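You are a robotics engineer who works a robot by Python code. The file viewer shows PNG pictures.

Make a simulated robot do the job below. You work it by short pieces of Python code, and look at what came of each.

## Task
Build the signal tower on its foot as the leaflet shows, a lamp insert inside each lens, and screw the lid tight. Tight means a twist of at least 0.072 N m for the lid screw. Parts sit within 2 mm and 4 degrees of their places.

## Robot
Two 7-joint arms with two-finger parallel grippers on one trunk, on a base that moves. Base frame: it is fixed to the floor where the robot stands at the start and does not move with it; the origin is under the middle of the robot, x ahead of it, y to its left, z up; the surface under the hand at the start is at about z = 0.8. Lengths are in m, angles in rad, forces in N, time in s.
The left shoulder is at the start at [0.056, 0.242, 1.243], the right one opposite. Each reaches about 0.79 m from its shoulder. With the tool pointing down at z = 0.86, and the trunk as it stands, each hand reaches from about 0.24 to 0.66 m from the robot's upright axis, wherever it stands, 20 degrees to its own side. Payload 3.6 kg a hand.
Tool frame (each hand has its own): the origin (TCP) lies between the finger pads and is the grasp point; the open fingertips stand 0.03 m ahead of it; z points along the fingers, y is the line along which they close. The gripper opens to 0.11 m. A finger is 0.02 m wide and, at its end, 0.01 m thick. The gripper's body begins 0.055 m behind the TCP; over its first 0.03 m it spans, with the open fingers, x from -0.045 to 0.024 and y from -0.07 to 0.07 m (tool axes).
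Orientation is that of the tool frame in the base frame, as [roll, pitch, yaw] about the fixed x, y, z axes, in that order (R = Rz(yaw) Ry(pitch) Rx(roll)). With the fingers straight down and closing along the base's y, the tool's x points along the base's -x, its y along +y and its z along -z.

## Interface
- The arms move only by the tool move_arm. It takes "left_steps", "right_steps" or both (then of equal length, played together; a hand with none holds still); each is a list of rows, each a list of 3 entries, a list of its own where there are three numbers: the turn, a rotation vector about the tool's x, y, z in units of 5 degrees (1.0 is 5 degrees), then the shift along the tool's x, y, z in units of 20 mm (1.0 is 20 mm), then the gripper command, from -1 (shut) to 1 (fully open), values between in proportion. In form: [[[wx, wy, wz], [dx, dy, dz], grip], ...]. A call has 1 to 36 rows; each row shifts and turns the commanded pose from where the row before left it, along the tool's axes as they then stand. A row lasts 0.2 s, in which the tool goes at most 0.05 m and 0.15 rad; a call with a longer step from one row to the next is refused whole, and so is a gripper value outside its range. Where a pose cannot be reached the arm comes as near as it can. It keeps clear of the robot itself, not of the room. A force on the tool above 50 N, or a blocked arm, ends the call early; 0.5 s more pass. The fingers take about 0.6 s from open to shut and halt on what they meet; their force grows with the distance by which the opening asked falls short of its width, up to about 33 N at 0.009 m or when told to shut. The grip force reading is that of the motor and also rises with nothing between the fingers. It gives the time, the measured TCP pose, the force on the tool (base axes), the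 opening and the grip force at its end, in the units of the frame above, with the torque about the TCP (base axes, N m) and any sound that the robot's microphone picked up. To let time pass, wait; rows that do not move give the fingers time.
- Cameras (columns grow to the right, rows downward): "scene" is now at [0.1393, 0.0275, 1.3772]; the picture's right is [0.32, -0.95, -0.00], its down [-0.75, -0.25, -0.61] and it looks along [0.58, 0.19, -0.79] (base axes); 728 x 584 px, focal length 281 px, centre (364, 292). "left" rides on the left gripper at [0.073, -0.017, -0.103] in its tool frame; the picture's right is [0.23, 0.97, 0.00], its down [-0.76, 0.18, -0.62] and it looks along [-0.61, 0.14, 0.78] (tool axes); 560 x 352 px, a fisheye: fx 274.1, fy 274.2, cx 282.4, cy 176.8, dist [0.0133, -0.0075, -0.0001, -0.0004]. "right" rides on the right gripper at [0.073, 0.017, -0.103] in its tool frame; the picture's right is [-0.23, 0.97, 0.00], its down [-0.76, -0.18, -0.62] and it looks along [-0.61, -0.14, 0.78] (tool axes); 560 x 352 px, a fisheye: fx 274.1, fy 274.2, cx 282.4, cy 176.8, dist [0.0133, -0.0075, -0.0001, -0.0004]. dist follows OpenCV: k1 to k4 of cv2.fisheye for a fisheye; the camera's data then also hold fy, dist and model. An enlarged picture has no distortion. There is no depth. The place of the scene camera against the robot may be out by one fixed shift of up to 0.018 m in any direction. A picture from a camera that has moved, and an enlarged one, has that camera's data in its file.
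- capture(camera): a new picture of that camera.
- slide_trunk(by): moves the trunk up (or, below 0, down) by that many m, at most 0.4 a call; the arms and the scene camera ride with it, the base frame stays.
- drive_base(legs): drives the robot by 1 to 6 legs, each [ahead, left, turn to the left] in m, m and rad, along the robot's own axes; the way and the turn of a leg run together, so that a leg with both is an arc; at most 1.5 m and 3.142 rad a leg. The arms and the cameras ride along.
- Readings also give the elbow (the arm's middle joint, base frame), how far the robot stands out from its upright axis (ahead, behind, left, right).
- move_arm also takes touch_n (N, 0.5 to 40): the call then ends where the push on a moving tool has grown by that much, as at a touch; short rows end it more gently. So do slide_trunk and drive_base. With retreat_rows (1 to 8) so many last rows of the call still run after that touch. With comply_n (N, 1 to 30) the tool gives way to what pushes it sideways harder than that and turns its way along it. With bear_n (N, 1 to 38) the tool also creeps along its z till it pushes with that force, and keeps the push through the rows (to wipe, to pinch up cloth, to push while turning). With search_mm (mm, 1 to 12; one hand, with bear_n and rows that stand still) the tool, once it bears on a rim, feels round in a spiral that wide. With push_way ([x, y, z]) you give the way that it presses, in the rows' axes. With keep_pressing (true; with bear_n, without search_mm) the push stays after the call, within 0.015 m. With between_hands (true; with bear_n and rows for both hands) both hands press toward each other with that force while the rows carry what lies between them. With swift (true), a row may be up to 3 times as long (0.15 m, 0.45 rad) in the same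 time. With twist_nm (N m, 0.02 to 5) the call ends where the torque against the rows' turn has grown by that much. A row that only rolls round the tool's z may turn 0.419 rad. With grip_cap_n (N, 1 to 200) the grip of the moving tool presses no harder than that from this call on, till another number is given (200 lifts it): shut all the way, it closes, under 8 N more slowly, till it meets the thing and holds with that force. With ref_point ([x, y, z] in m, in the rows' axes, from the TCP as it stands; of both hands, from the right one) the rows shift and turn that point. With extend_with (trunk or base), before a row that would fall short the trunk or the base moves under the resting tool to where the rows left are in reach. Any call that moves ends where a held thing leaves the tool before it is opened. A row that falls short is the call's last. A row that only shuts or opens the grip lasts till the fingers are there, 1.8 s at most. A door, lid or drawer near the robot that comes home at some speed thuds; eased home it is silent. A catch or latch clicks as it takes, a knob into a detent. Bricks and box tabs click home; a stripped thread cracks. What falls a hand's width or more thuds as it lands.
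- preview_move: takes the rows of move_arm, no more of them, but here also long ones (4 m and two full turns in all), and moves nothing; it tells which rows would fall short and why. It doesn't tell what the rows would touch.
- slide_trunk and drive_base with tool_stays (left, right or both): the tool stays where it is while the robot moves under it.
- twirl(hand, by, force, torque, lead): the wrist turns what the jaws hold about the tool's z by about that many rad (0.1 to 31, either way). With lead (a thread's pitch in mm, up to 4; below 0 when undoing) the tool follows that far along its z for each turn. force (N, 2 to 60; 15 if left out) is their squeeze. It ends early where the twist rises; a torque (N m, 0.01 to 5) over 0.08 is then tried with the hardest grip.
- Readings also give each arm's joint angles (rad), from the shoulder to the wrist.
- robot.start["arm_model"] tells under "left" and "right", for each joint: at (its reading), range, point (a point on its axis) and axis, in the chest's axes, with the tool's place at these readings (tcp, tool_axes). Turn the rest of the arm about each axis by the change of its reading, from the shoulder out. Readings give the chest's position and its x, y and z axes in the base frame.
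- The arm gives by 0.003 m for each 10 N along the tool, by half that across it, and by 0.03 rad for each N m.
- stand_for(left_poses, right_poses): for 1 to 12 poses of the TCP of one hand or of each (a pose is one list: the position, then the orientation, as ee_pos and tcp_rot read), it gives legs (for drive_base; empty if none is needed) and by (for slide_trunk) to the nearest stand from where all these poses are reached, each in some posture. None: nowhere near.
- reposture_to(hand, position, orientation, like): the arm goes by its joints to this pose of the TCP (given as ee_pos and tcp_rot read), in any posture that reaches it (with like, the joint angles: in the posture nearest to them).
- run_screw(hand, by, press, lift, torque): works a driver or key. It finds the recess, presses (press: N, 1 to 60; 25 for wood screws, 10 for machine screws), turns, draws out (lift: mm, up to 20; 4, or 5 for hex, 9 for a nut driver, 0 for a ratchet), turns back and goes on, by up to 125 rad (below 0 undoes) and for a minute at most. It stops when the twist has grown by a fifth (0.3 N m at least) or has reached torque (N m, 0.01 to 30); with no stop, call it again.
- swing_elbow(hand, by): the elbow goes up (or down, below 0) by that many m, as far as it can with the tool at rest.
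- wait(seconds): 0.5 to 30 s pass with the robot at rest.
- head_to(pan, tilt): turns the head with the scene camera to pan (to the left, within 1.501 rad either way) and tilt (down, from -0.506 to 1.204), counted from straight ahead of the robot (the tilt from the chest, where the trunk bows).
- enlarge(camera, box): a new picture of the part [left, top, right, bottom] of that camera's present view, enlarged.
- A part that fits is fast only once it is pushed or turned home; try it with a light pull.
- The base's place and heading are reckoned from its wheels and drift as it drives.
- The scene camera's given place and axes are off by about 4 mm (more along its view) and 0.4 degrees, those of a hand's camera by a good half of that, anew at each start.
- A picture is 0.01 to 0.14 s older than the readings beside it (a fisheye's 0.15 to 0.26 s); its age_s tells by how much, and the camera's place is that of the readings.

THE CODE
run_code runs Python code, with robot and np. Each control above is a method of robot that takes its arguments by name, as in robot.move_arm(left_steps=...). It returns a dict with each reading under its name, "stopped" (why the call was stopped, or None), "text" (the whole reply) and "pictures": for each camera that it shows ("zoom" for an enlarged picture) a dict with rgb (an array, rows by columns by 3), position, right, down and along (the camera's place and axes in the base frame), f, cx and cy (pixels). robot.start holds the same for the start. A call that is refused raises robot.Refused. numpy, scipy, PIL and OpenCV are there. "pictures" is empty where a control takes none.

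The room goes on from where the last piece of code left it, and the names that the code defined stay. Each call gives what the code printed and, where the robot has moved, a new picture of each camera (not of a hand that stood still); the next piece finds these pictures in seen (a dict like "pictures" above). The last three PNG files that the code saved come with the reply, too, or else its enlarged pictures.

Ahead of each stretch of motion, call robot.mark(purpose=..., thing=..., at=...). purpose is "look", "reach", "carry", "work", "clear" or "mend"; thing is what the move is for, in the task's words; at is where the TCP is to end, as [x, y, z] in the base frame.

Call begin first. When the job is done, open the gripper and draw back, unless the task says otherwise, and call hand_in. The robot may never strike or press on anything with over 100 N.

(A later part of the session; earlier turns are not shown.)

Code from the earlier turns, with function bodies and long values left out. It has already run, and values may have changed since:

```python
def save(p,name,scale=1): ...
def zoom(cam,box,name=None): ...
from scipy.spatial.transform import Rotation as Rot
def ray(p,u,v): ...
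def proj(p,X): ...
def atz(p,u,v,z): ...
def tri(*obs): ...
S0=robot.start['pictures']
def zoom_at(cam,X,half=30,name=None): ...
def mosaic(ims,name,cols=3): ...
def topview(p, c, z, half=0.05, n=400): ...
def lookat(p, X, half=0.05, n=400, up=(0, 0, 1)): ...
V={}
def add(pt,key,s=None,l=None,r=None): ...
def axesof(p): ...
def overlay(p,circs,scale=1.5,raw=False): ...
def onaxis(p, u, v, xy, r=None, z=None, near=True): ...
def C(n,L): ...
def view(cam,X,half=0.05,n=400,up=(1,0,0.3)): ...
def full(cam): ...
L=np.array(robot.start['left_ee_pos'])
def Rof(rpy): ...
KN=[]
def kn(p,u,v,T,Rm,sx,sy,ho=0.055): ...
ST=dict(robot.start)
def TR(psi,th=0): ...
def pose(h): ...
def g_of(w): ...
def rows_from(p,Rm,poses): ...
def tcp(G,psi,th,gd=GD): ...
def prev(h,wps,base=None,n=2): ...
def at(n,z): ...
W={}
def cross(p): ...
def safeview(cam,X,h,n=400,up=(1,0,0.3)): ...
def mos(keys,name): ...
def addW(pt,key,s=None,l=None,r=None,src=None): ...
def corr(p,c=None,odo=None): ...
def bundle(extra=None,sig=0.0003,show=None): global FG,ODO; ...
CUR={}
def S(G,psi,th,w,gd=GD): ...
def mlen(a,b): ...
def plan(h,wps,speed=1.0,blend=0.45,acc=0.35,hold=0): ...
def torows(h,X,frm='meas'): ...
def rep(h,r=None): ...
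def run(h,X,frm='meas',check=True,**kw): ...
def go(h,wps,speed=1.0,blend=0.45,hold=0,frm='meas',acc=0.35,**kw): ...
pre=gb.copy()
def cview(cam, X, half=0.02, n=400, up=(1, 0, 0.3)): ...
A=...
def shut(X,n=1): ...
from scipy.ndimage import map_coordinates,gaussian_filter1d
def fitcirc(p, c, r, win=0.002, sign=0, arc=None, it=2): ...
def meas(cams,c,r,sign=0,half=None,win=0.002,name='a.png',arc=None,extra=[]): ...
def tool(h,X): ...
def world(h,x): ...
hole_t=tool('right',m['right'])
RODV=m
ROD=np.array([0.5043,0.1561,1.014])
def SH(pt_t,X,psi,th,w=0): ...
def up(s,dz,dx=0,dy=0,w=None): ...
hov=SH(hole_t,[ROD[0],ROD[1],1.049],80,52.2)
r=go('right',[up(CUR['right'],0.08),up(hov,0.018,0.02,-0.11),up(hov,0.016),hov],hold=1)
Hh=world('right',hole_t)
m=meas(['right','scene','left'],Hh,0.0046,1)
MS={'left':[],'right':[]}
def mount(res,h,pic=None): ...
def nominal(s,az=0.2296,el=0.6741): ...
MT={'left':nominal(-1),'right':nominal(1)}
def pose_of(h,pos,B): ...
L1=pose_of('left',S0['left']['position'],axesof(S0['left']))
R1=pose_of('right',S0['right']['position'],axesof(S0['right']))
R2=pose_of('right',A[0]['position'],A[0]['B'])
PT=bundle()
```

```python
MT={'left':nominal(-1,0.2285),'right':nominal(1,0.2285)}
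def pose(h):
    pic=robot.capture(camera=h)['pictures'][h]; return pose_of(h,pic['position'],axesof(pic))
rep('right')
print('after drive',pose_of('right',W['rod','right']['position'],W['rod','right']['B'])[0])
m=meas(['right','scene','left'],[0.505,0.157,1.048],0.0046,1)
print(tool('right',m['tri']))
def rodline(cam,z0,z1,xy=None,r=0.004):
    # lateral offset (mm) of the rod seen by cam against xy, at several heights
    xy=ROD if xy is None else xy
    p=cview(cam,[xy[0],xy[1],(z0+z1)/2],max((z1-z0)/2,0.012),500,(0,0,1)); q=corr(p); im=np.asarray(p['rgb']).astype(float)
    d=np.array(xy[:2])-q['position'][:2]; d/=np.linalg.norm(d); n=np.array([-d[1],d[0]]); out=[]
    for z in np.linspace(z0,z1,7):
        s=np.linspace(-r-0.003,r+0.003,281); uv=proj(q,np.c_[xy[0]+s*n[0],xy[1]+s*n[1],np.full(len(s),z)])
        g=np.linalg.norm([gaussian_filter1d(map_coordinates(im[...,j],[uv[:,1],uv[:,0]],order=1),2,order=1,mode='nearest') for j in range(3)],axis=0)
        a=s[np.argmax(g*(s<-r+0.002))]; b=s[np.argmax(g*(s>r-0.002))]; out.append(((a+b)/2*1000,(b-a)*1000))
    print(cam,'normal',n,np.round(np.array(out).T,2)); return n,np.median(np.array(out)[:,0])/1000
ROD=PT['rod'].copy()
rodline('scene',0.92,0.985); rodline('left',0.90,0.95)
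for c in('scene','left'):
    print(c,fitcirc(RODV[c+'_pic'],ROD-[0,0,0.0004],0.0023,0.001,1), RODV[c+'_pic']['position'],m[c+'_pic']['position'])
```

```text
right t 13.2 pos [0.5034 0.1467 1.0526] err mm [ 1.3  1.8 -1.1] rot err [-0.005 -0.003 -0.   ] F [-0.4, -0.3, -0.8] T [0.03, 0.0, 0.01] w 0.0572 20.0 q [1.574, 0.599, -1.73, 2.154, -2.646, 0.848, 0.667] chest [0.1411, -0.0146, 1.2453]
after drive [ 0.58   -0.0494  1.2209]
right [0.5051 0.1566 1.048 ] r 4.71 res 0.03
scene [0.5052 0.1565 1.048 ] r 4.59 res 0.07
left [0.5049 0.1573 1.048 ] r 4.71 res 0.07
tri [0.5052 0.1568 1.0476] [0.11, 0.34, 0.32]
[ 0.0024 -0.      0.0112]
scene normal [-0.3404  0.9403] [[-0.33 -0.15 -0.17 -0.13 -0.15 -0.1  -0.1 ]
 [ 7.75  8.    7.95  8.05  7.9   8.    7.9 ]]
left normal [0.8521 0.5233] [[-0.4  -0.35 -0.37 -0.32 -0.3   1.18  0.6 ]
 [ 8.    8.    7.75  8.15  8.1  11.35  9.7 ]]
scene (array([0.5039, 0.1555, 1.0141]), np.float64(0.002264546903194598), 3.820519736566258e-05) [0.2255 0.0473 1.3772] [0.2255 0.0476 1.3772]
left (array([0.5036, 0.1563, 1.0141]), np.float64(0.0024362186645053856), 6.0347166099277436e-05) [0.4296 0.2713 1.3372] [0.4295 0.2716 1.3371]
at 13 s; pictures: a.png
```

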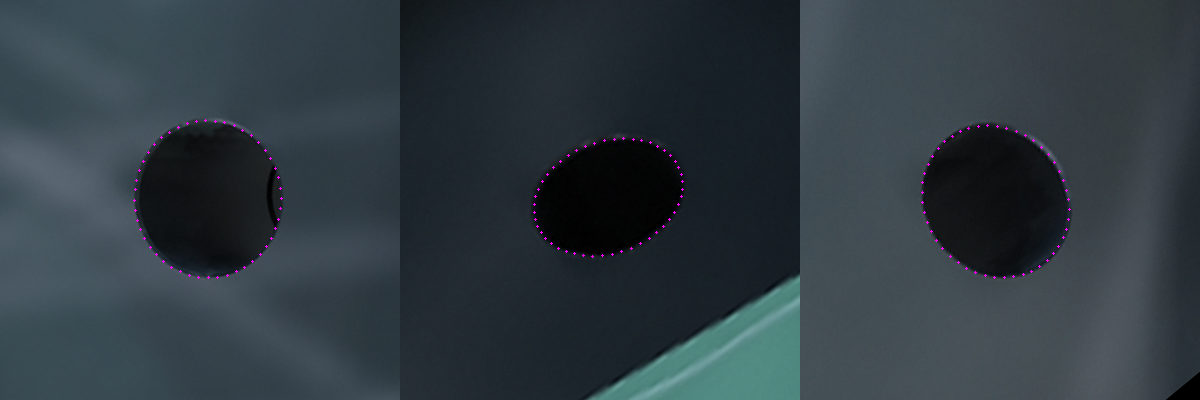

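```python
ROD=np.array([0.50395,0.1555,1.0145])
def here(h):
    p,Rm=pose(h); s=CUR[h].copy(); s[:3]=p; return s
def rel(h,ds,w=None,**kw):
    # pure shifts (base axes), one row each, from where the tool is
    p,Rm=pose(h); ws=[CUR[h][5]]*len(ds) if w is None else (list(w) if np.ndim(w) else [w]*len(ds))
    rows=[[[0,0,0],list(map(float,Rm.T@np.array(d,float)/0.02)),g_of(x)] for d,x in zip(ds,ws)]
    r=robot.move_arm(**{h+'_steps':rows},**kw); ST.update(r); CUR[h][:3]=p+np.sum(ds,0); CUR[h][5]=ws[-1]; rep(h,r); CUR[h]=here(h); return r
hole_t=tool('right',[0.50525,0.1566,1.0476])
r=rel('right',[[-0.0012,-0.001,-0.002],[0,0,-0.002],[0,0,-0.002],[0,0,-0.002],[0,0,-0.003],[0,0,-0.004],[0,0,-0.005],[0,0,-0.005]],touch_n=4)
print(world('right',hole_t))
```

```text
right t 15.4 pos [0.5014 0.1449 1.028 ] err mm [-0.8 -0.8  0.5] rot err [-0.003 -0.004 -0.002] F [0.0, 0.6, -1.6] T [0.01, -0.05, 0.03] w 0.0572 19.3 q [1.504, 0.597, -1.737, 2.138, -2.721, 0.836, 0.675] chest [0.1411, -0.0148, 1.2453]
stopped: None {"right joints allow a turn about the tool's z of": [3.316, -4.014]}
[0.5033 0.1548 1.0231]
at 15 s; pictures: scene, right
```

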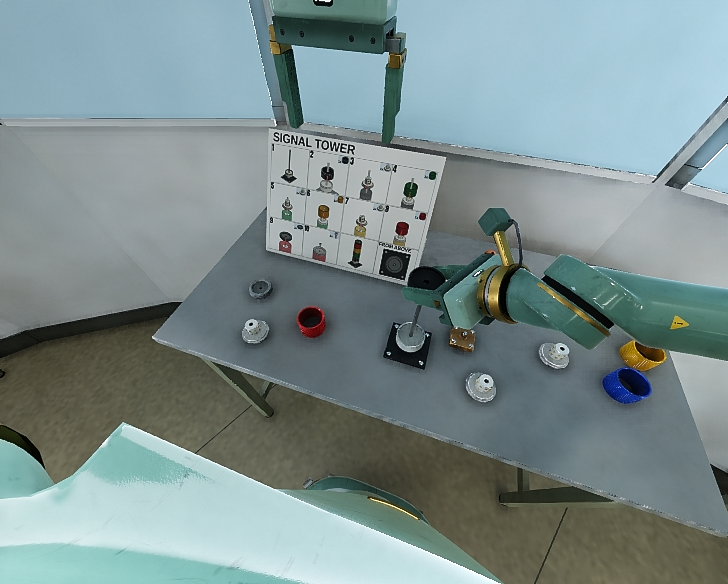

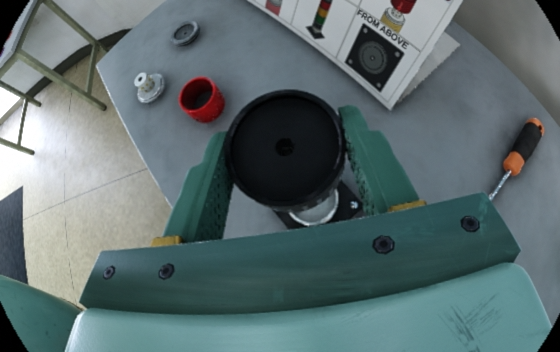

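```python
def ease(d,n):
    t=np.linspace(0,1,n+1); s=(1-np.cos(np.pi*t))/2; return [np.array(d,float)*x for x in np.diff(s)]
r=rel('right',ease([0.0005,0.0005,-0.135],9))
Hh=world('right',hole_t); print(Hh)
if r['stopped'] is None and np.linalg.norm(ST['right_wrist_force'])<8:
    d=np.r_[np.clip(ROD[:2]-Hh[:2],-0.001,0.001)*0.7,-0.002]
    r=rel('right',[d]+[[0,0,-0.002]]*7,touch_n=6); print(world('right',hole_t))
mosaic([cview(c,[ROD[0],ROD[1],0.865],0.05,600,(0,0,1)) for c in('scene','left')],'b.png')
```

```text
right t 17.7 pos [0.5027 0.1462 0.8914] err mm [ 0.7  0.8 -1.6] rot err [-0.005 -0.004 -0.   ] F [-0.7, -1.0, -1.2] T [-0.01, -0.01, -0.01] w 0.0572 19.9 q [0.922, 0.55, -1.468, 1.876, -2.864, 0.74, 0.326] chest [0.1411, -0.0149, 1.2455]
stopped: None {"right joints allow a turn about the tool's z of": [3.491, -3.316]}
[0.5045 0.1561 0.8865]
right t 20.0 pos [0.5017 0.1452 0.8806] err mm [-0.5 -0.6  5.1] rot err [ 0.001 -0.002  0.   ] F [-1.0, -0.2, 2.0] T [0.07, 0.05, 0.02] w 0.0572 19.9 q [0.88, 0.543, -1.447, 1.843, -2.861, 0.71, 0.298] chest [0.1408, -0.0149, 1.2456]
stopped: stopped in row 8 (right hand): the force on the tool changed by as much as was asked; the commanded pose now lies on the row's line, as far along as the tool got {"right joints allow a turn about the tool's z of": [3.665, -3.316], 'stopped in row 8 (right hand)': "the force on the tool changed by as much as was asked; the commanded pose now lies on the row's line, as far along as the tool got"}
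[0.5036 0.1552 0.8757]
at 20 s; pictures: scene, right, b.png
```

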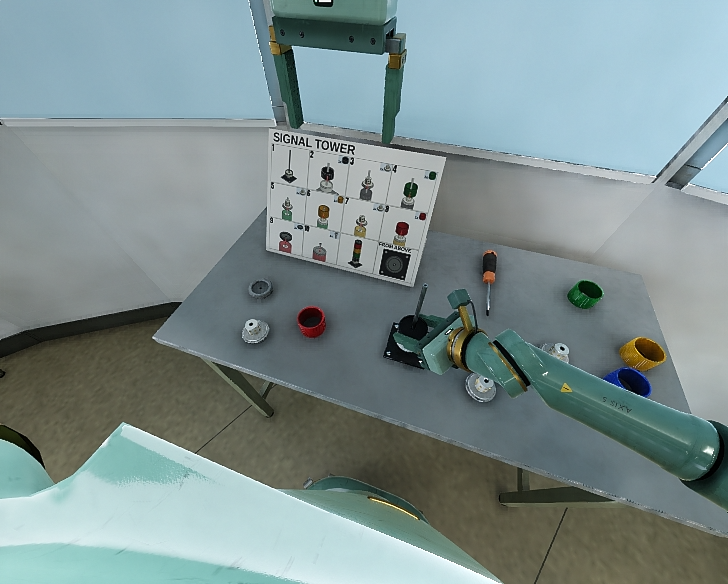

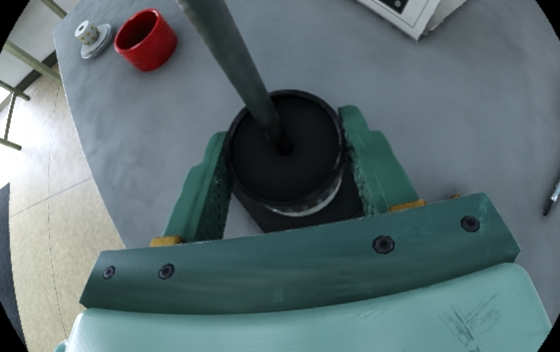

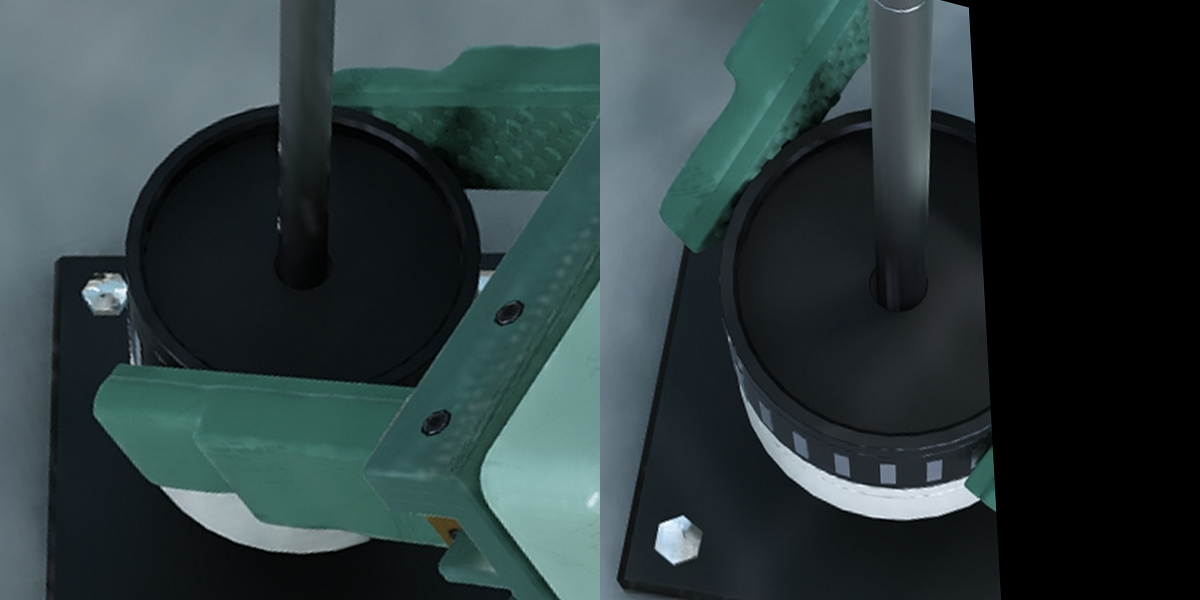

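```python
def trifit(pics,c,r,sign=0,win=0.0015,arc=None,it=3):
    c=np.array(c,float)
    for k in range(it):
        obs=[];rs=[];ims=[]
        for p in pics:
            cc,rr,e=fitcirc(p,c,r,win,sign,arc); q=corr(p); obs.append((q,*proj(q,cc)[0])); rs.append((round(rr*1000,2),round(e*1000,2))); ims.append(overlay(p,[(*cc,rr)],1))
        c,e=tri(*obs)
    print(c,e,np.array(rs).tolist()); return c,ims
fx=np.mean([PT[k] for k in('fA','fB','fC','fD')],0)
ims=[overlay(V['foot',c],[(fx[0],fx[1],0.853,0.0285),(fx[0],fx[1],0.849,0.004)]) for c in('scene','right')]
ims+=[overlay(W['black','scene'],C('black',[(0.8335,0.0285),(0.8296,0.0045),(0.8065,0.029)]))]
ims+=[overlay(cview('scene',[ROD[0],ROD[1],0.865],0.05,400,(0,0,1)),[(*ROD[:2],0.88,0.0285),(*ROD[:2],0.853,0.029)])]
ims+=[overlay(cview('left',[ROD[0],ROD[1],0.865],0.05,400,(0,0,1)),[(*ROD[:2],0.88,0.0285),(*ROD[:2],0.853,0.029)])]
ims+=[overlay(cview('right',[ROD[0],ROD[1],0.865],0.04,400,(0,0,1)),[(*ROD[:2],0.88,0.0285),(*ROD[:2],0.853,0.029)])]
mosaic(ims,'a.png')
```

```text
at 20 s; pictures: a.png
```

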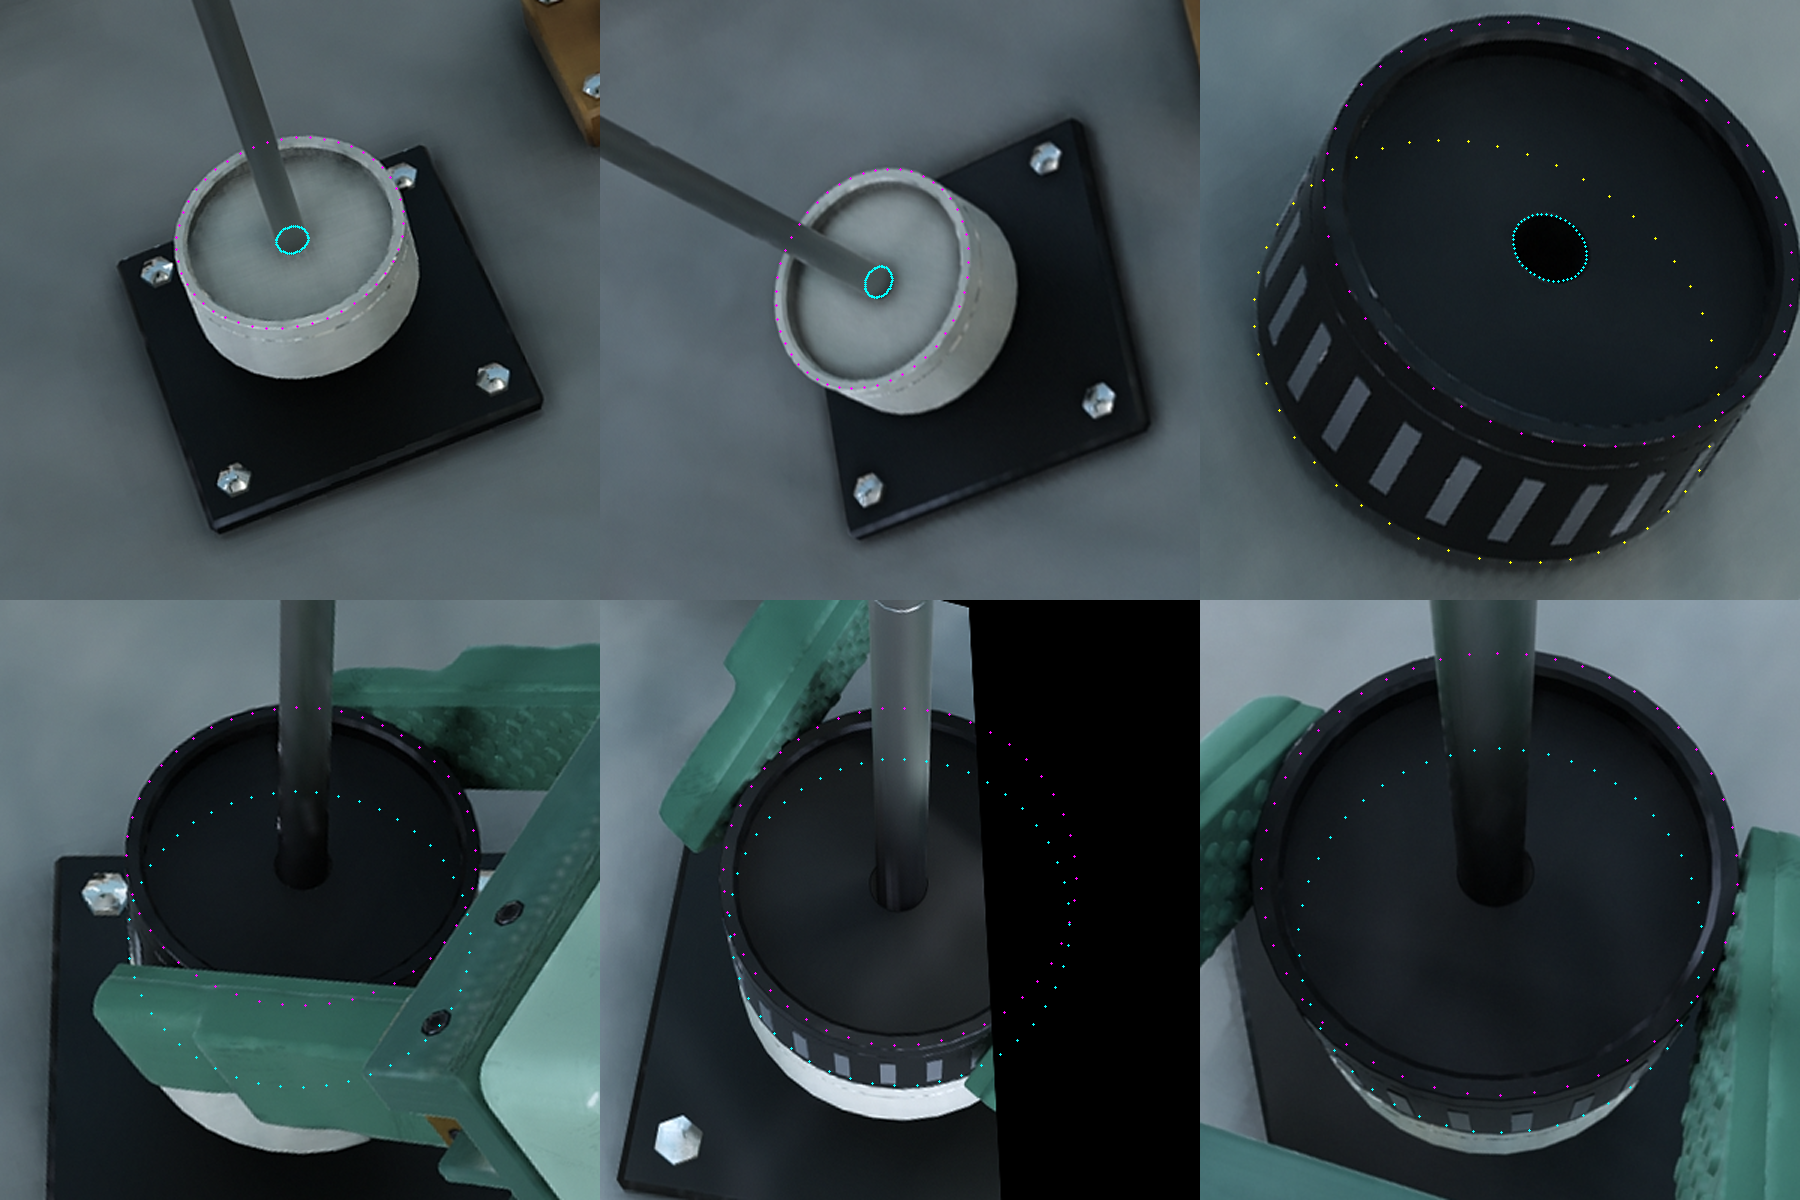

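```python
CUR['right']=here('right')
robot.mark(purpose='clear',thing='black module',at=list(map(float,CUR['right'][:3]+[0,-0.05,0.012])))
r=rel('right',[[0,0,0]],w=0.078)
g1=S(at('ins1',0.834),80,50,0.05)
robot.mark(purpose='reach',thing='first lamp insert',at=list(map(float,g1[:3])))
r=go('right',[up(CUR['right'],0.012,-0.009,-0.055),up(g1,0.05,0,-0.005,w=0.06),g1],speed=0.8,hold=1)
m=meas(['right','scene'],PT['ins1'],0.0046,1); print(tool('right',m['right']))
```

```text
right t 20.8 pos [0.5031 0.1446 0.8791] err mm [ 1.4 -0.6 -1.4] rot err [-0.001  0.    -0.   ] F [-0.6, 0.5, -0.1] T [-0.04, 0.0, 0.02] w 0.0781 0.1 q [0.88, 0.541, -1.447, 1.841, -2.859, 0.707, 0.298] chest [0.1409, -0.0148, 1.2456]
stopped: None {'left_mean force': [-0.2, 0.12, 0.02], 'right_mean force': [0.21, -0.05, 0.28], "right joints allow a turn about the tool's z of": [3.665, -3.316]}
right t 23.2 pos [ 0.5171 -0.0168  0.8447] err mm [0.4 2.8 0.4] rot err [-0.005 -0.004  0.001] F [-0.2, 0.2, 0.7] T [0.0, 0.0, -0.04] w 0.0514 0.1 q [0.759, 0.993, -1.463, 1.986, -2.637, 0.389, 0.161] chest [0.1409, -0.0149, 1.2459]
stopped: None {"right joints allow a turn about the tool's z of": [4.538, -3.491]}
right [ 0.5188 -0.0083  0.8422] r 4.54 res 0.03
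scene [ 0.5185 -0.008   0.8422] r 4.57 res 0.04
tri [ 0.5187 -0.0081  0.8417] [0.02, 0.02]
[0.0037 0.0001 0.0083]
at 23 s; pictures: scene, right, a.png
```

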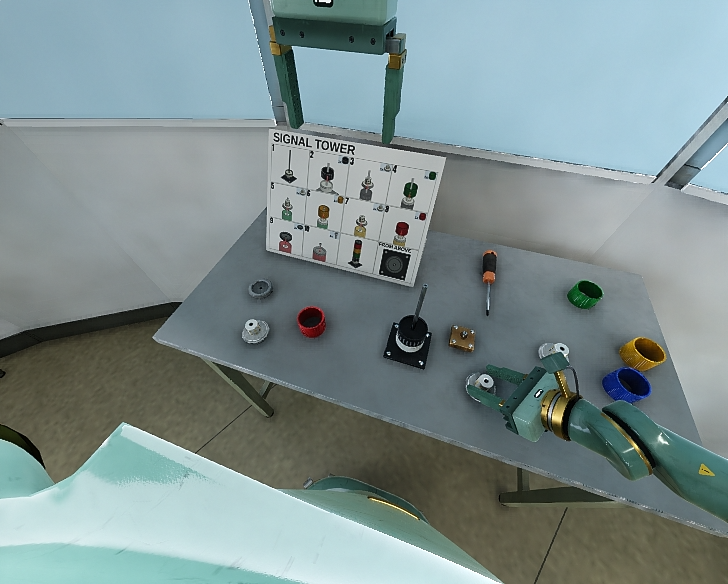

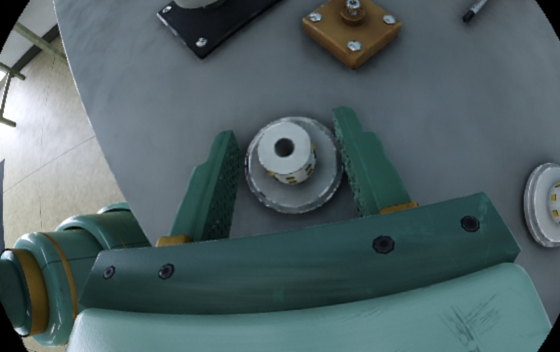

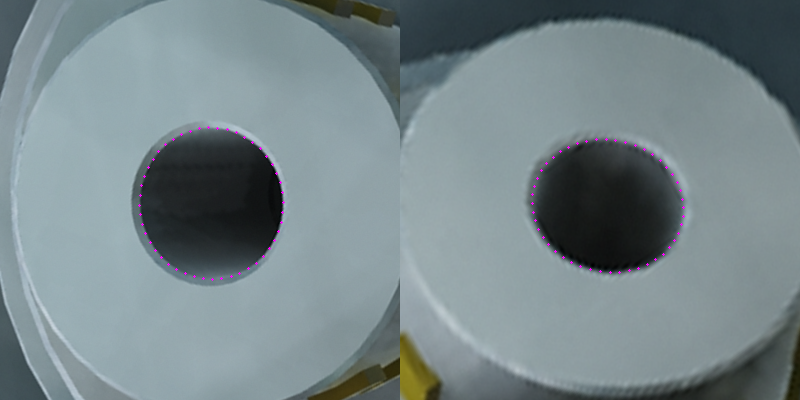

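```python
def grip(h,cap=22):
    return rel(h,[[0,0,0]],w=0,grip_cap_n=cap)
r=grip('right')
m=meas(['right'],[0.5187,-0.0081,0.8417],0.00455,1,name=None); hole_t=tool('right',m['right']); up_t=pose('right')[1].T@[0,0,1]; print(hole_t,up_t)
assert 0.021<ST['right_grip_width']<0.03
hov=SH(hole_t,[ROD[0],ROD[1],1.062],80,50)
robot.mark(purpose='carry',thing='first lamp insert',at=[float(hov[0]),float(hov[1]),0.919])
r=go('right',[up(CUR['right'],0.08),up(hov,0.018,0.005,-0.09),up(hov,0.014),hov],hold=1)
Hh=world('right',hole_t); print(Hh,'axis',pose('right')[1]@up_t)
m=meas(['right','scene','left'],Hh,0.00455,1)
print(tool('right',m['right']))
mosaic([cview(c,ROD+[0,0,0.015],0.05,600,(0,0,1)) for c in('scene','left')],'b.png')
```

```text
right t 24.6 pos [ 0.5172 -0.0169  0.845 ] err mm [ 0.1 -0.1  0.3] rot err [-0.005 -0.002  0.   ] F [-0.4, 0.3, 1.2] T [-0.01, 0.03, 0.04] w 0.025 19.3 q [0.761, 0.993, -1.463, 1.986, -2.632, 0.389, 0.157] chest [0.1409, -0.0148, 1.2459]
stopped: None {'left_mean force': [0.0, -0.04, -0.19], 'right_mean force': [0.23, 0.04, 0.66], "right joints allow a turn about the tool's z of": [4.538, -3.491]}
right [ 0.5188 -0.0076  0.8417] r 4.84 res 0.05
[ 0.0036 -0.0001  0.0094] [ 0.7634  0.0032 -0.6459]
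right t 27.4 pos [0.501  0.1433 1.0714] err mm [-1.4 -2.8  6.2] rot err [ 0.007 -0.001  0.   ] F [-0.4, -0.3, 6.7] T [0.16, 0.01, -0.01] w 0.0253 17.0 q [1.286, 0.588, -1.349, 2.175, -2.611, 1.155, 0.288] chest [0.1386, -0.0162, 1.2473]
stopped: None {"right joints allow a turn about the tool's z of": [3.142, -4.363]}
[0.5026 0.1527 1.0682] axis [ 0.0017 -0.0114  0.9999]
right [0.5035 0.1527 1.0682] r 3.62 res 0.28
scene [0.5032 0.1523 1.0682] r 3.99 res 0.25
left [0.5013 0.1527 1.0682] r 4.18 res 0.23
tri [0.5027 0.1525 1.0681] [0.9, 0.55, 1.3]
[0.0038 0.0008 0.0095]
at 27 s; pictures: scene, right, a.png, b.png
```

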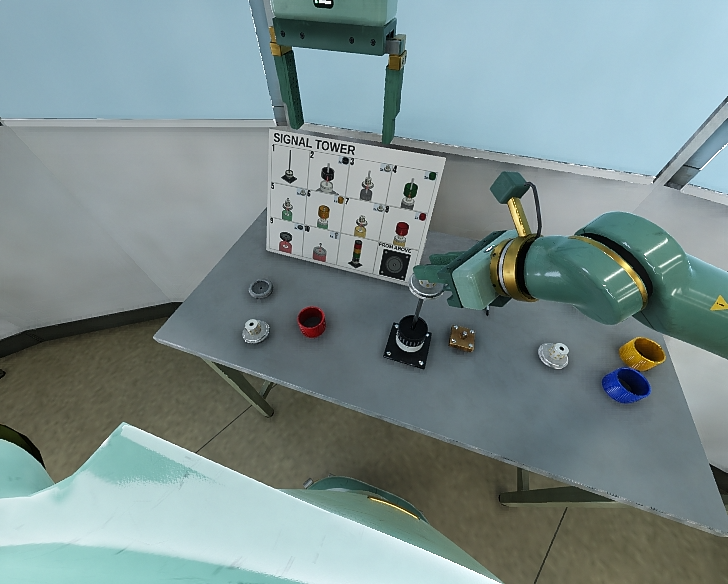

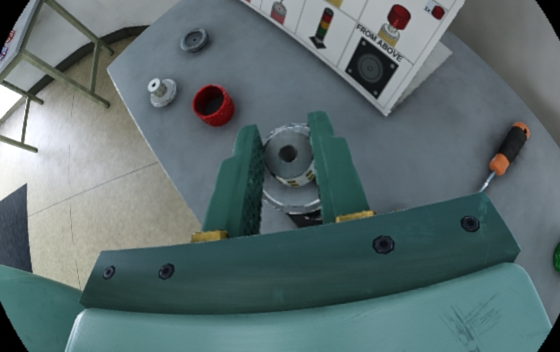

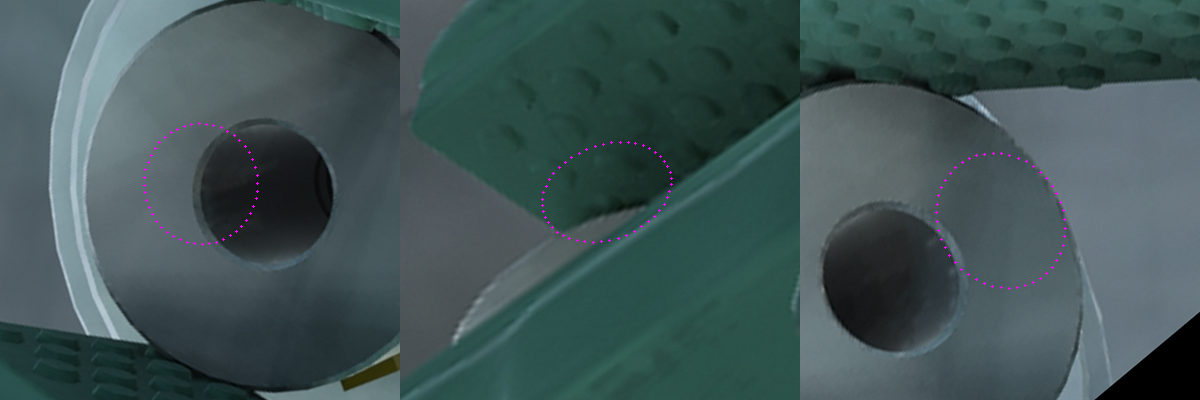

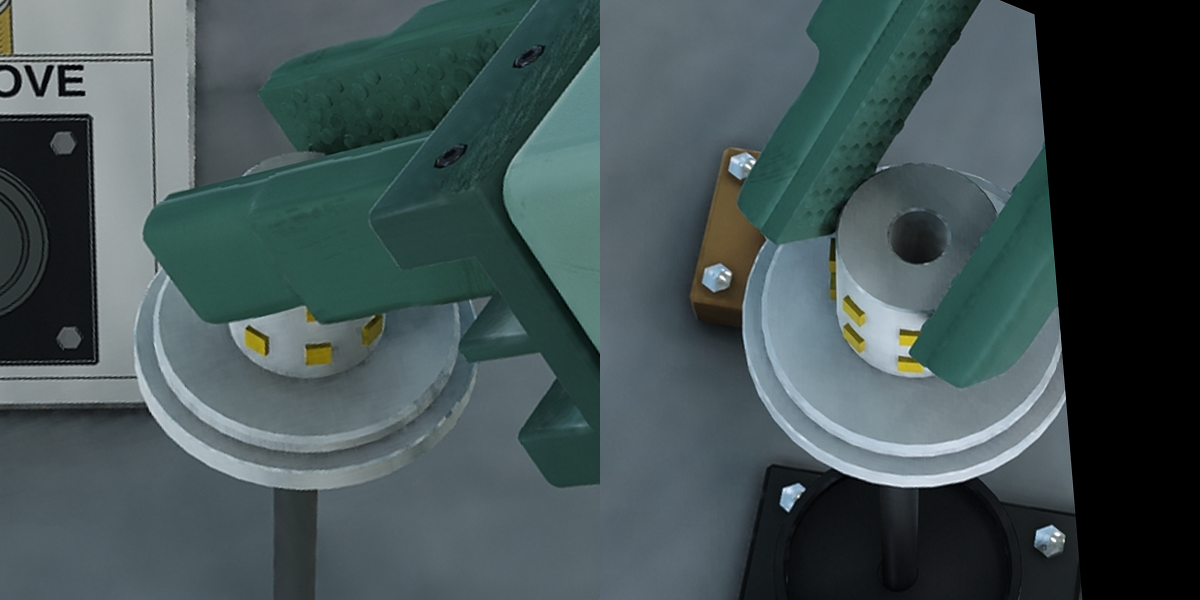

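```python
print(r['text'])
Ht,e=tri((corr(m['right_pic']),265,194),(corr(m['left_pic']),92,277)); print(Ht,e,tool('right',Ht))
ims=[]
for c in('scene','left','right'):
    p=cview(c,Ht-[0,0,0.025],0.04,400,(0,0,1)); ims.append(overlay(p,[(*Ht,0.013),(*(Ht-[0,0,0.0275]),0.0245),(*(Ht-[0,0,0.032]),0.029),(*ROD,0.004),(*ROD[:2],0.98,0.004)]))
mosaic(ims,'a.png')
rodline('scene',0.92,0.985); rodline('left',0.91,0.95)
```

```text
time_s: 27.4
left_ee_pos: [0.4921, 0.3143, 1.2349]
left_tcp_rot: [3.141, 0.0, -2.769]
left_wrist_force: [-0.2, 0.6, -0.4]
left_wrist_torque: [-0.02, 0.01, 0.03]
left_grip_width: 0.1102
left_grip_force: 0.0
left_joint angles: [2.15, 0.606, -1.691, 1.56, 2.709, -2.147, 1.707]
left_elbow: [0.2431, 0.4495, 1.364]
right_ee_pos: [0.4997, 0.1433, 1.0694]
right_tcp_rot: [-3.141, -0.88, 1.394]
right_wrist_force: [-0.4, -0.3, 6.7]
right_wrist_torque: [0.16, 0.01, -0.01]
right_grip_width: 0.0253
right_grip_force: 17.0
right_joint angles: [1.286, 0.588, -1.349, 2.175, -2.611, 1.155, 0.288]
right_elbow: [0.5395, -0.2794, 1.1469]
right joints allow a turn about the tool's z of: [3.142, -4.363]
trunk travel left (down, up): [-0.359, 0.404]
robot x, y, heading: [0.1091, -0.0273, 0.372]
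stands out: [0.538, 0.321, 0.465, 0.457]
chest position: [0.1386, -0.0162, 1.2473]
chest axes: [[0.9275, 0.3605, -0.0994], [-0.3623, 0.9321, -0.0001], [0.0926, 0.0361, 0.995]]
head pan, tilt: [0.323, 0.915]
[0.5021 0.1536 1.0523] [0.29, 0.29] [-0.0081 -0.0007  0.0201]
scene normal [-0.34    0.9404] [[ 0.03  0.03  0.03  0.1   0.08  0.08 -0.1 ]
 [ 8.15  7.95  7.95  7.7   7.85  7.95 13.4 ]]
left normal [0.8514 0.5246] [[-0.35  0.05  0.13  0.15  0.73  0.    0.05]
 [ 7.3   8.    8.05  8.1  10.15  9.5  10.5 ]]
at 27 s; pictures: a.png
```

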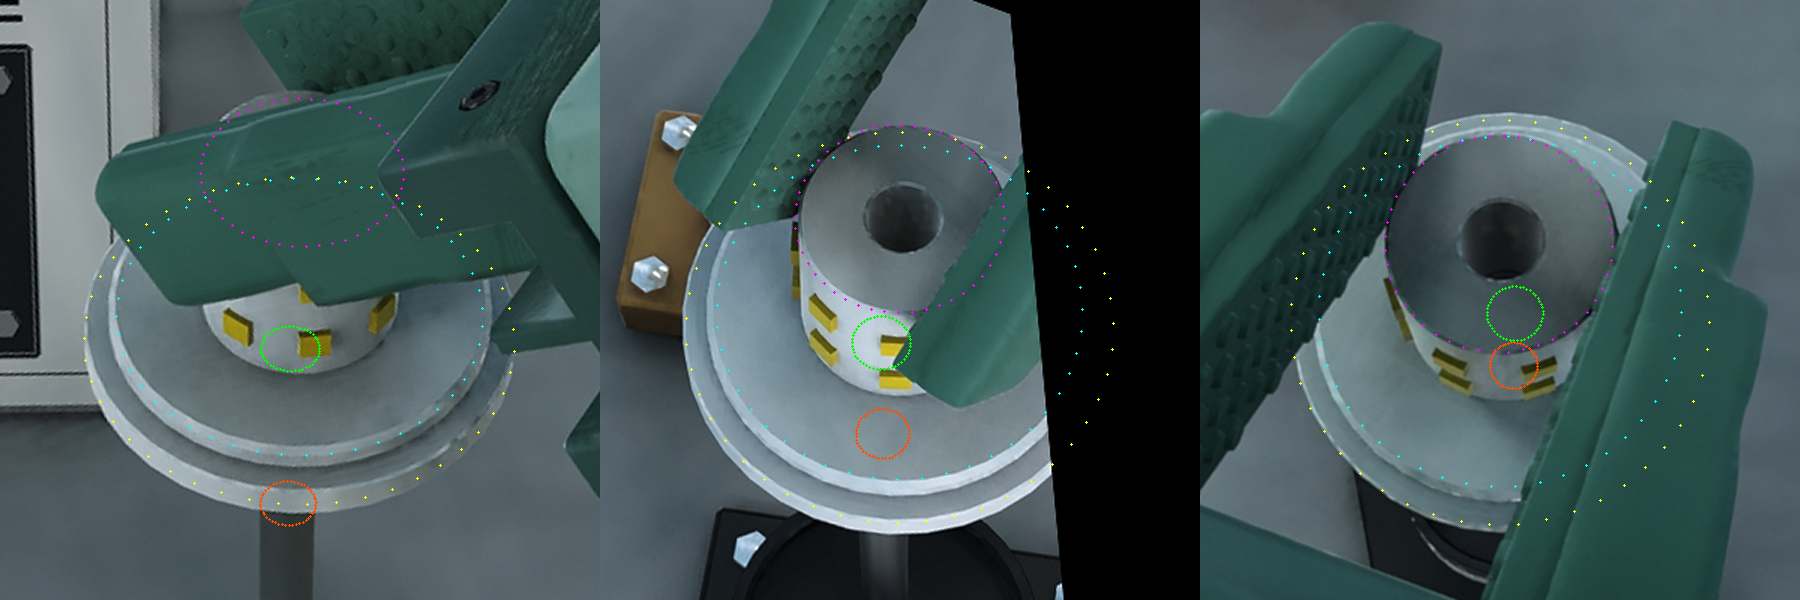

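```python
hole_t=tool('right',Ht)
robot.mark(purpose='mend',thing='first lamp insert',at=[0.5028,0.1452,1.073])
r=rel('right',[[0,0,0.0015]]*3+[[0,0,0]]*2)
Hh=world('right',hole_t); print(Hh)
m=meas(['right','left'],Hh,0.0047,1,extra=[cview('scene',ROD+[0,0,0.015],0.04,400,(0,0,1))]); print(tool('right',m['tri']))
```

```text
right t 28.4 pos [0.5005 0.1418 1.0714] err mm [-0.5 -1.5 -4.5] rot err [ 0.001  0.002 -0.002] F [0.2, -0.2, -1.2] T [-0.01, -0.03, 0.02] w 0.0253 17.1 q [1.295, 0.59, -1.347, 2.175, -2.597, 1.168, 0.284] chest [0.139, -0.0162, 1.2471]
stopped: None {'left_mean force': [-0.12, -0.05, 0.33], 'right_mean force': [0.04, -0.18, -0.34], "right joints allow a turn about the tool's z of": [3.142, -4.538]}
[0.5016 0.152  1.0523]
right [0.5021 0.1522 1.0523] r 4.84 res 0.10
left [0.5031 0.1517 1.0523] r 4.63 res 0.05
tri [0.5025 0.1521 1.0533] [0.34, 0.34]
[-0.0072  0.0002  0.0196]
at 28 s; pictures: scene, a.png
```

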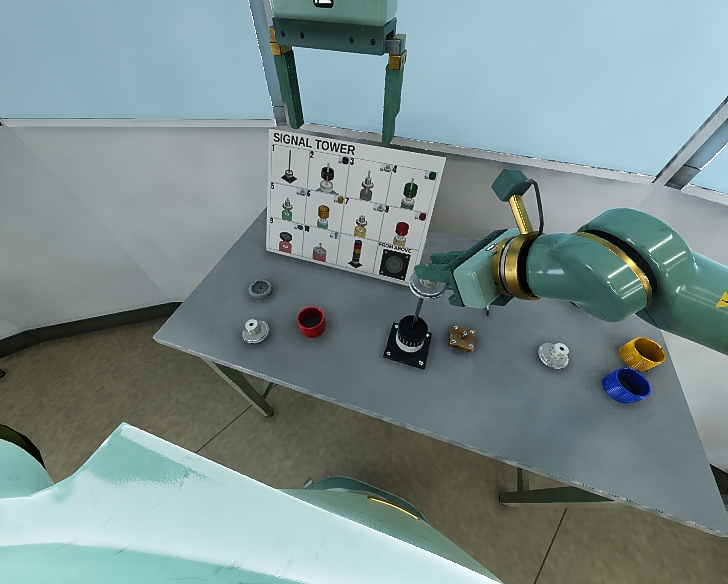

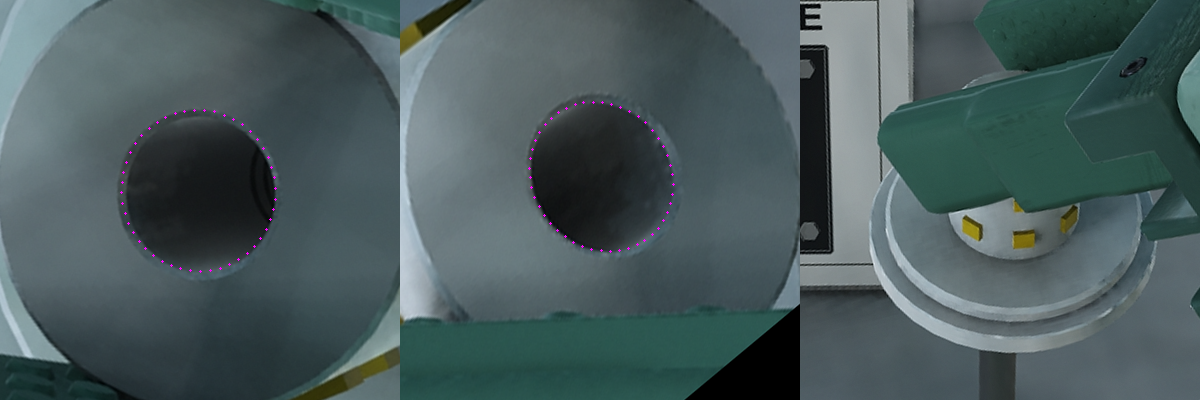

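```python
Ht=m['tri']
def lateral(cam,c,r,dz=0.0,win=0.003,pic=None):
    # sideways offset of a round part's silhouette centred near c
    p=pic or cview(cam,c,r*1.3,600,(0,0,1)); q=corr(p); im=np.asarray(p['rgb']).astype(float)
    d=np.array(c[:2])-q['position'][:2]; d/=np.linalg.norm(d); n=np.array([-d[1],d[0]])
    s=np.linspace(-r-win,r+win,801); uv=proj(q,np.c_[c[0]+s*n[0],c[1]+s*n[1],np.full(len(s),c[2])])
    g=np.linalg.norm([gaussian_filter1d(map_coordinates(im[...,j],[uv[:,1],uv[:,0]],order=1),2,order=1,mode='nearest') for j in range(3)],axis=0)
    a=s[np.argmax(g*(s<-r+win))]; b=s[np.argmax(g*(s>r-win))]
    off=(a+b)/2+(np.array(c[:2])-ROD[:2])@n
    print(cam,'n',n,'offset from rod %.2f mm, width %.1f'%(off*1000,(b-a)*1000)); return n,off
lateral('scene',Ht-[0,0,0.0335],0.029)
print('top from rod along scene n',(Ht-ROD)[:2]@[-0.34,0.94])
ims=[]
for c,arc in(('scene',[(130,270)]),('left',[(60,200)]),('right',[(40,110),(220,290)])):
    p=cview(c,Ht-[0,0,0.028],0.036,600,(0,0,1)); cc,rr,e=fitcirc(p,Ht-[0,0,0.0275],0.0248,0.0012,1,arc); print(c,cc,rr,e)
    ims.append(overlay(p,[(*Ht,0.013),(*(Ht-[0,0,0.0275]),0.0248),(*(Ht-[0,0,0.032]),0.029)],1))
mosaic(ims,'a.png')
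```

```text
scene n [-0.3318  0.9433] offset from rod -2.84 mm, width 57.3
top from rod along scene n -0.0027378284626569673
scene [0.5023 0.152  1.0258] 0.025785083234935058 7.811192003426629e-05
left [0.5031 0.153  1.0258] 0.024011347856521776 9.175285265556297e-05
right [0.5028 0.1519 1.0258] 0.02544053884812542 0.000121707943723336
at 28 s; pictures: a.png
```

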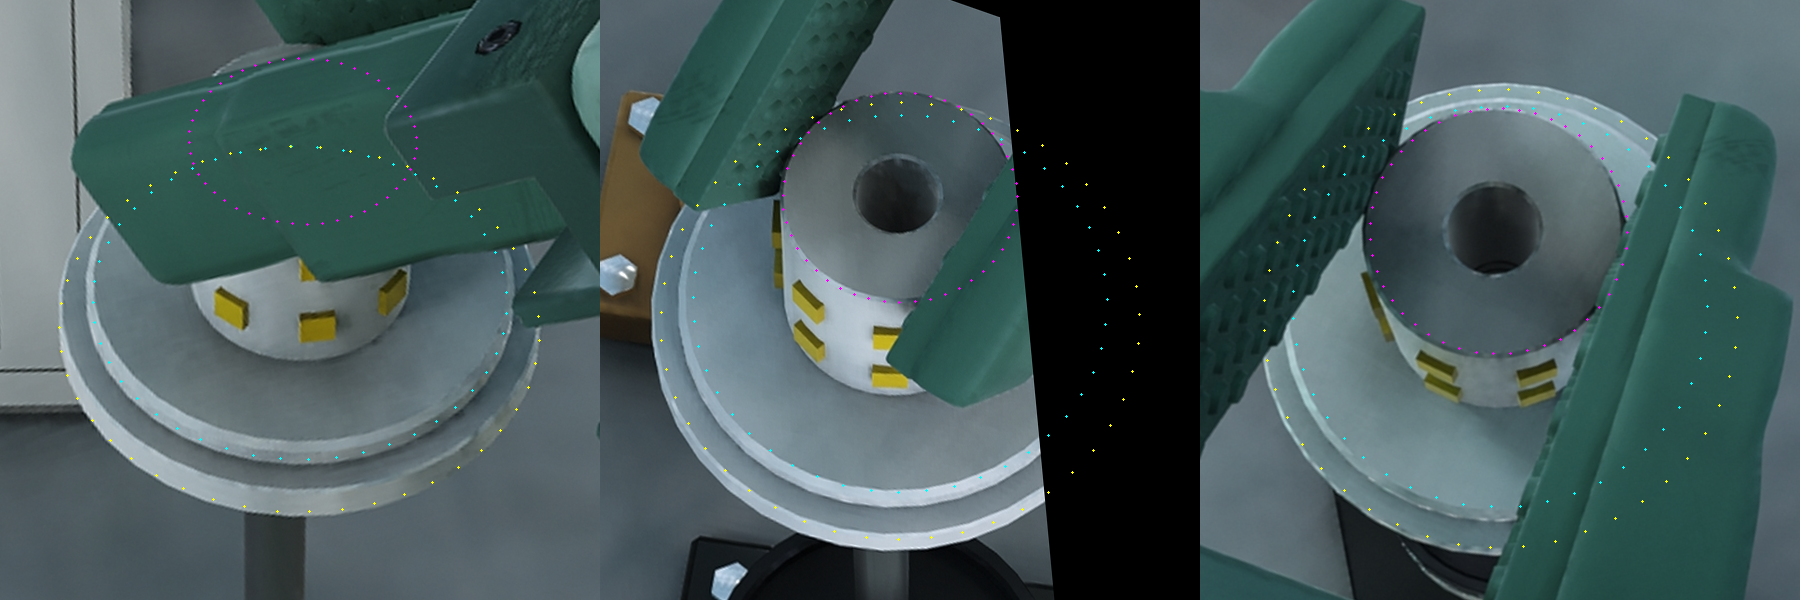

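```python
hole_t=tool('right',[0.5025,0.152,1.0533])
r=rel('right',[[0,0,0.002],[0.0005,0.0012,0.001],[0.001,0.0021,0],[0,0,0]])
Hh=world('right',hole_t); print(Hh,(Hh-ROD)*1000)
m=meas(['right','left'],Hh,0.0047,1); print(tool('right',m['tri']))
lateral('scene',Hh-[0,0,0.0335],0.029)
```

```text
right t 29.3 pos [0.5026 0.1469 1.0729] err mm [ 0.5  1.8 -1.5] rot err [ 0.     0.002 -0.002] F [-0.5, -0.1, -0.8] T [0.01, 0.0, -0.02] w 0.0253 17.8 q [1.302, 0.576, -1.346, 2.161, -2.592, 1.169, 0.279] chest [0.1391, -0.0161, 1.2471]
stopped: None {"right joints allow a turn about the tool's z of": [3.142, -4.538]}
[0.5045 0.1571 1.0548] [ 0.5975  1.5901 40.2617]
right [0.5042 0.1571 1.0548] r 4.82 res 0.12
left [0.5051 0.1563 1.0548] r 4.61 res 0.27
tri [0.5045 0.1568 1.0562] [0.25, 0.25]
[-0.0064  0.0002  0.0184]
scene n [-0.3444  0.9388] offset from rod 2.45 mm, width 54.5
at 29 s; pictures: scene, right, a.png
```

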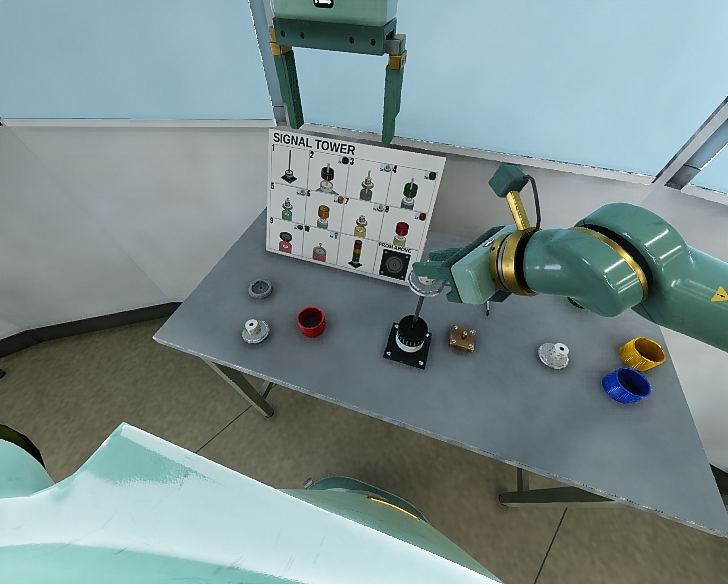

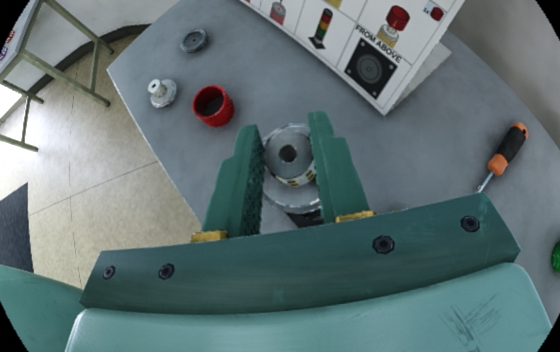

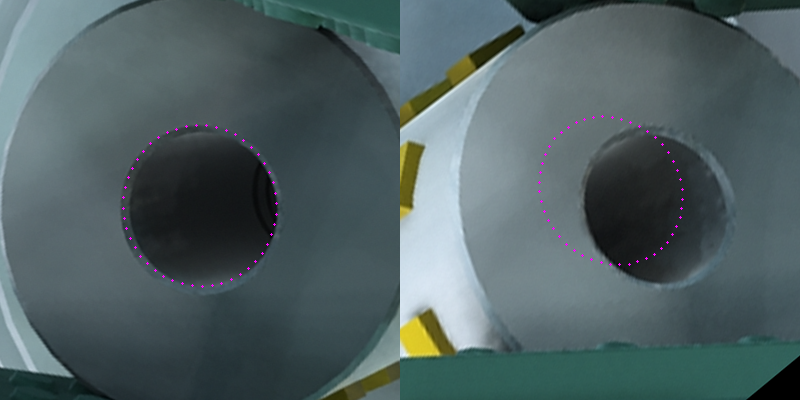

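```python
for c in('left','right','scene'):
    x=robot.capture(camera=c); print(x['text'],x['taken'],x['pictures'][c]['position'],x['pictures'][c]['age_s'])
print(pose('right')[0],ST['right_ee_pos'])
Hh=world('right',hole_t); print(Hh,(Hh-ROD)*1000)
m=meas(['right','left'],Hh,0.0047,1)
r=robot.wait(seconds=0.5); ST.update(r)
print(pose('right')[0],ST['right_ee_pos'],ST['time_s'])
Hh=world('right',hole_t); print(Hh,(Hh-ROD)*1000)
m=meas(['right','left'],Hh,0.0047,1,name='b.png')
lateral('scene',Hh-[0,0,0.0335],0.029)
```

```text
taken  [0.4296 0.2716 1.3371] 0.242
taken  [0.514  0.1124 1.195 ] 0.197
taken  [0.2252 0.0474 1.3783] 0.08
[0.5026 0.1469 1.0729] [0.5016, 0.147, 1.0727]
[0.5045 0.1571 1.0548] [ 0.5975  1.5901 40.2617]
right [0.5042 0.1571 1.0548] r 4.83 res 0.12
left [0.505  0.1557 1.0548] r 4.75 res 0.27
tri [0.5044 0.1565 1.0568] [0.08, 0.08]
[0.5026 0.1469 1.0728] [0.5017, 0.1469, 1.0727] 29.8
[0.5046 0.157  1.0547] [ 0.6452  1.5434 40.1755]
right [0.5041 0.1571 1.0547] r 4.88 res 0.10
left [0.5042 0.1558 1.0547] r 4.64 res 0.04
tri [0.504  0.1565 1.0562] [0.24, 0.24]
scene n [-0.3442  0.9389] offset from rod 1.07 mm, width 57.3
at 30 s; pictures: scene, a.png, b.png
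```

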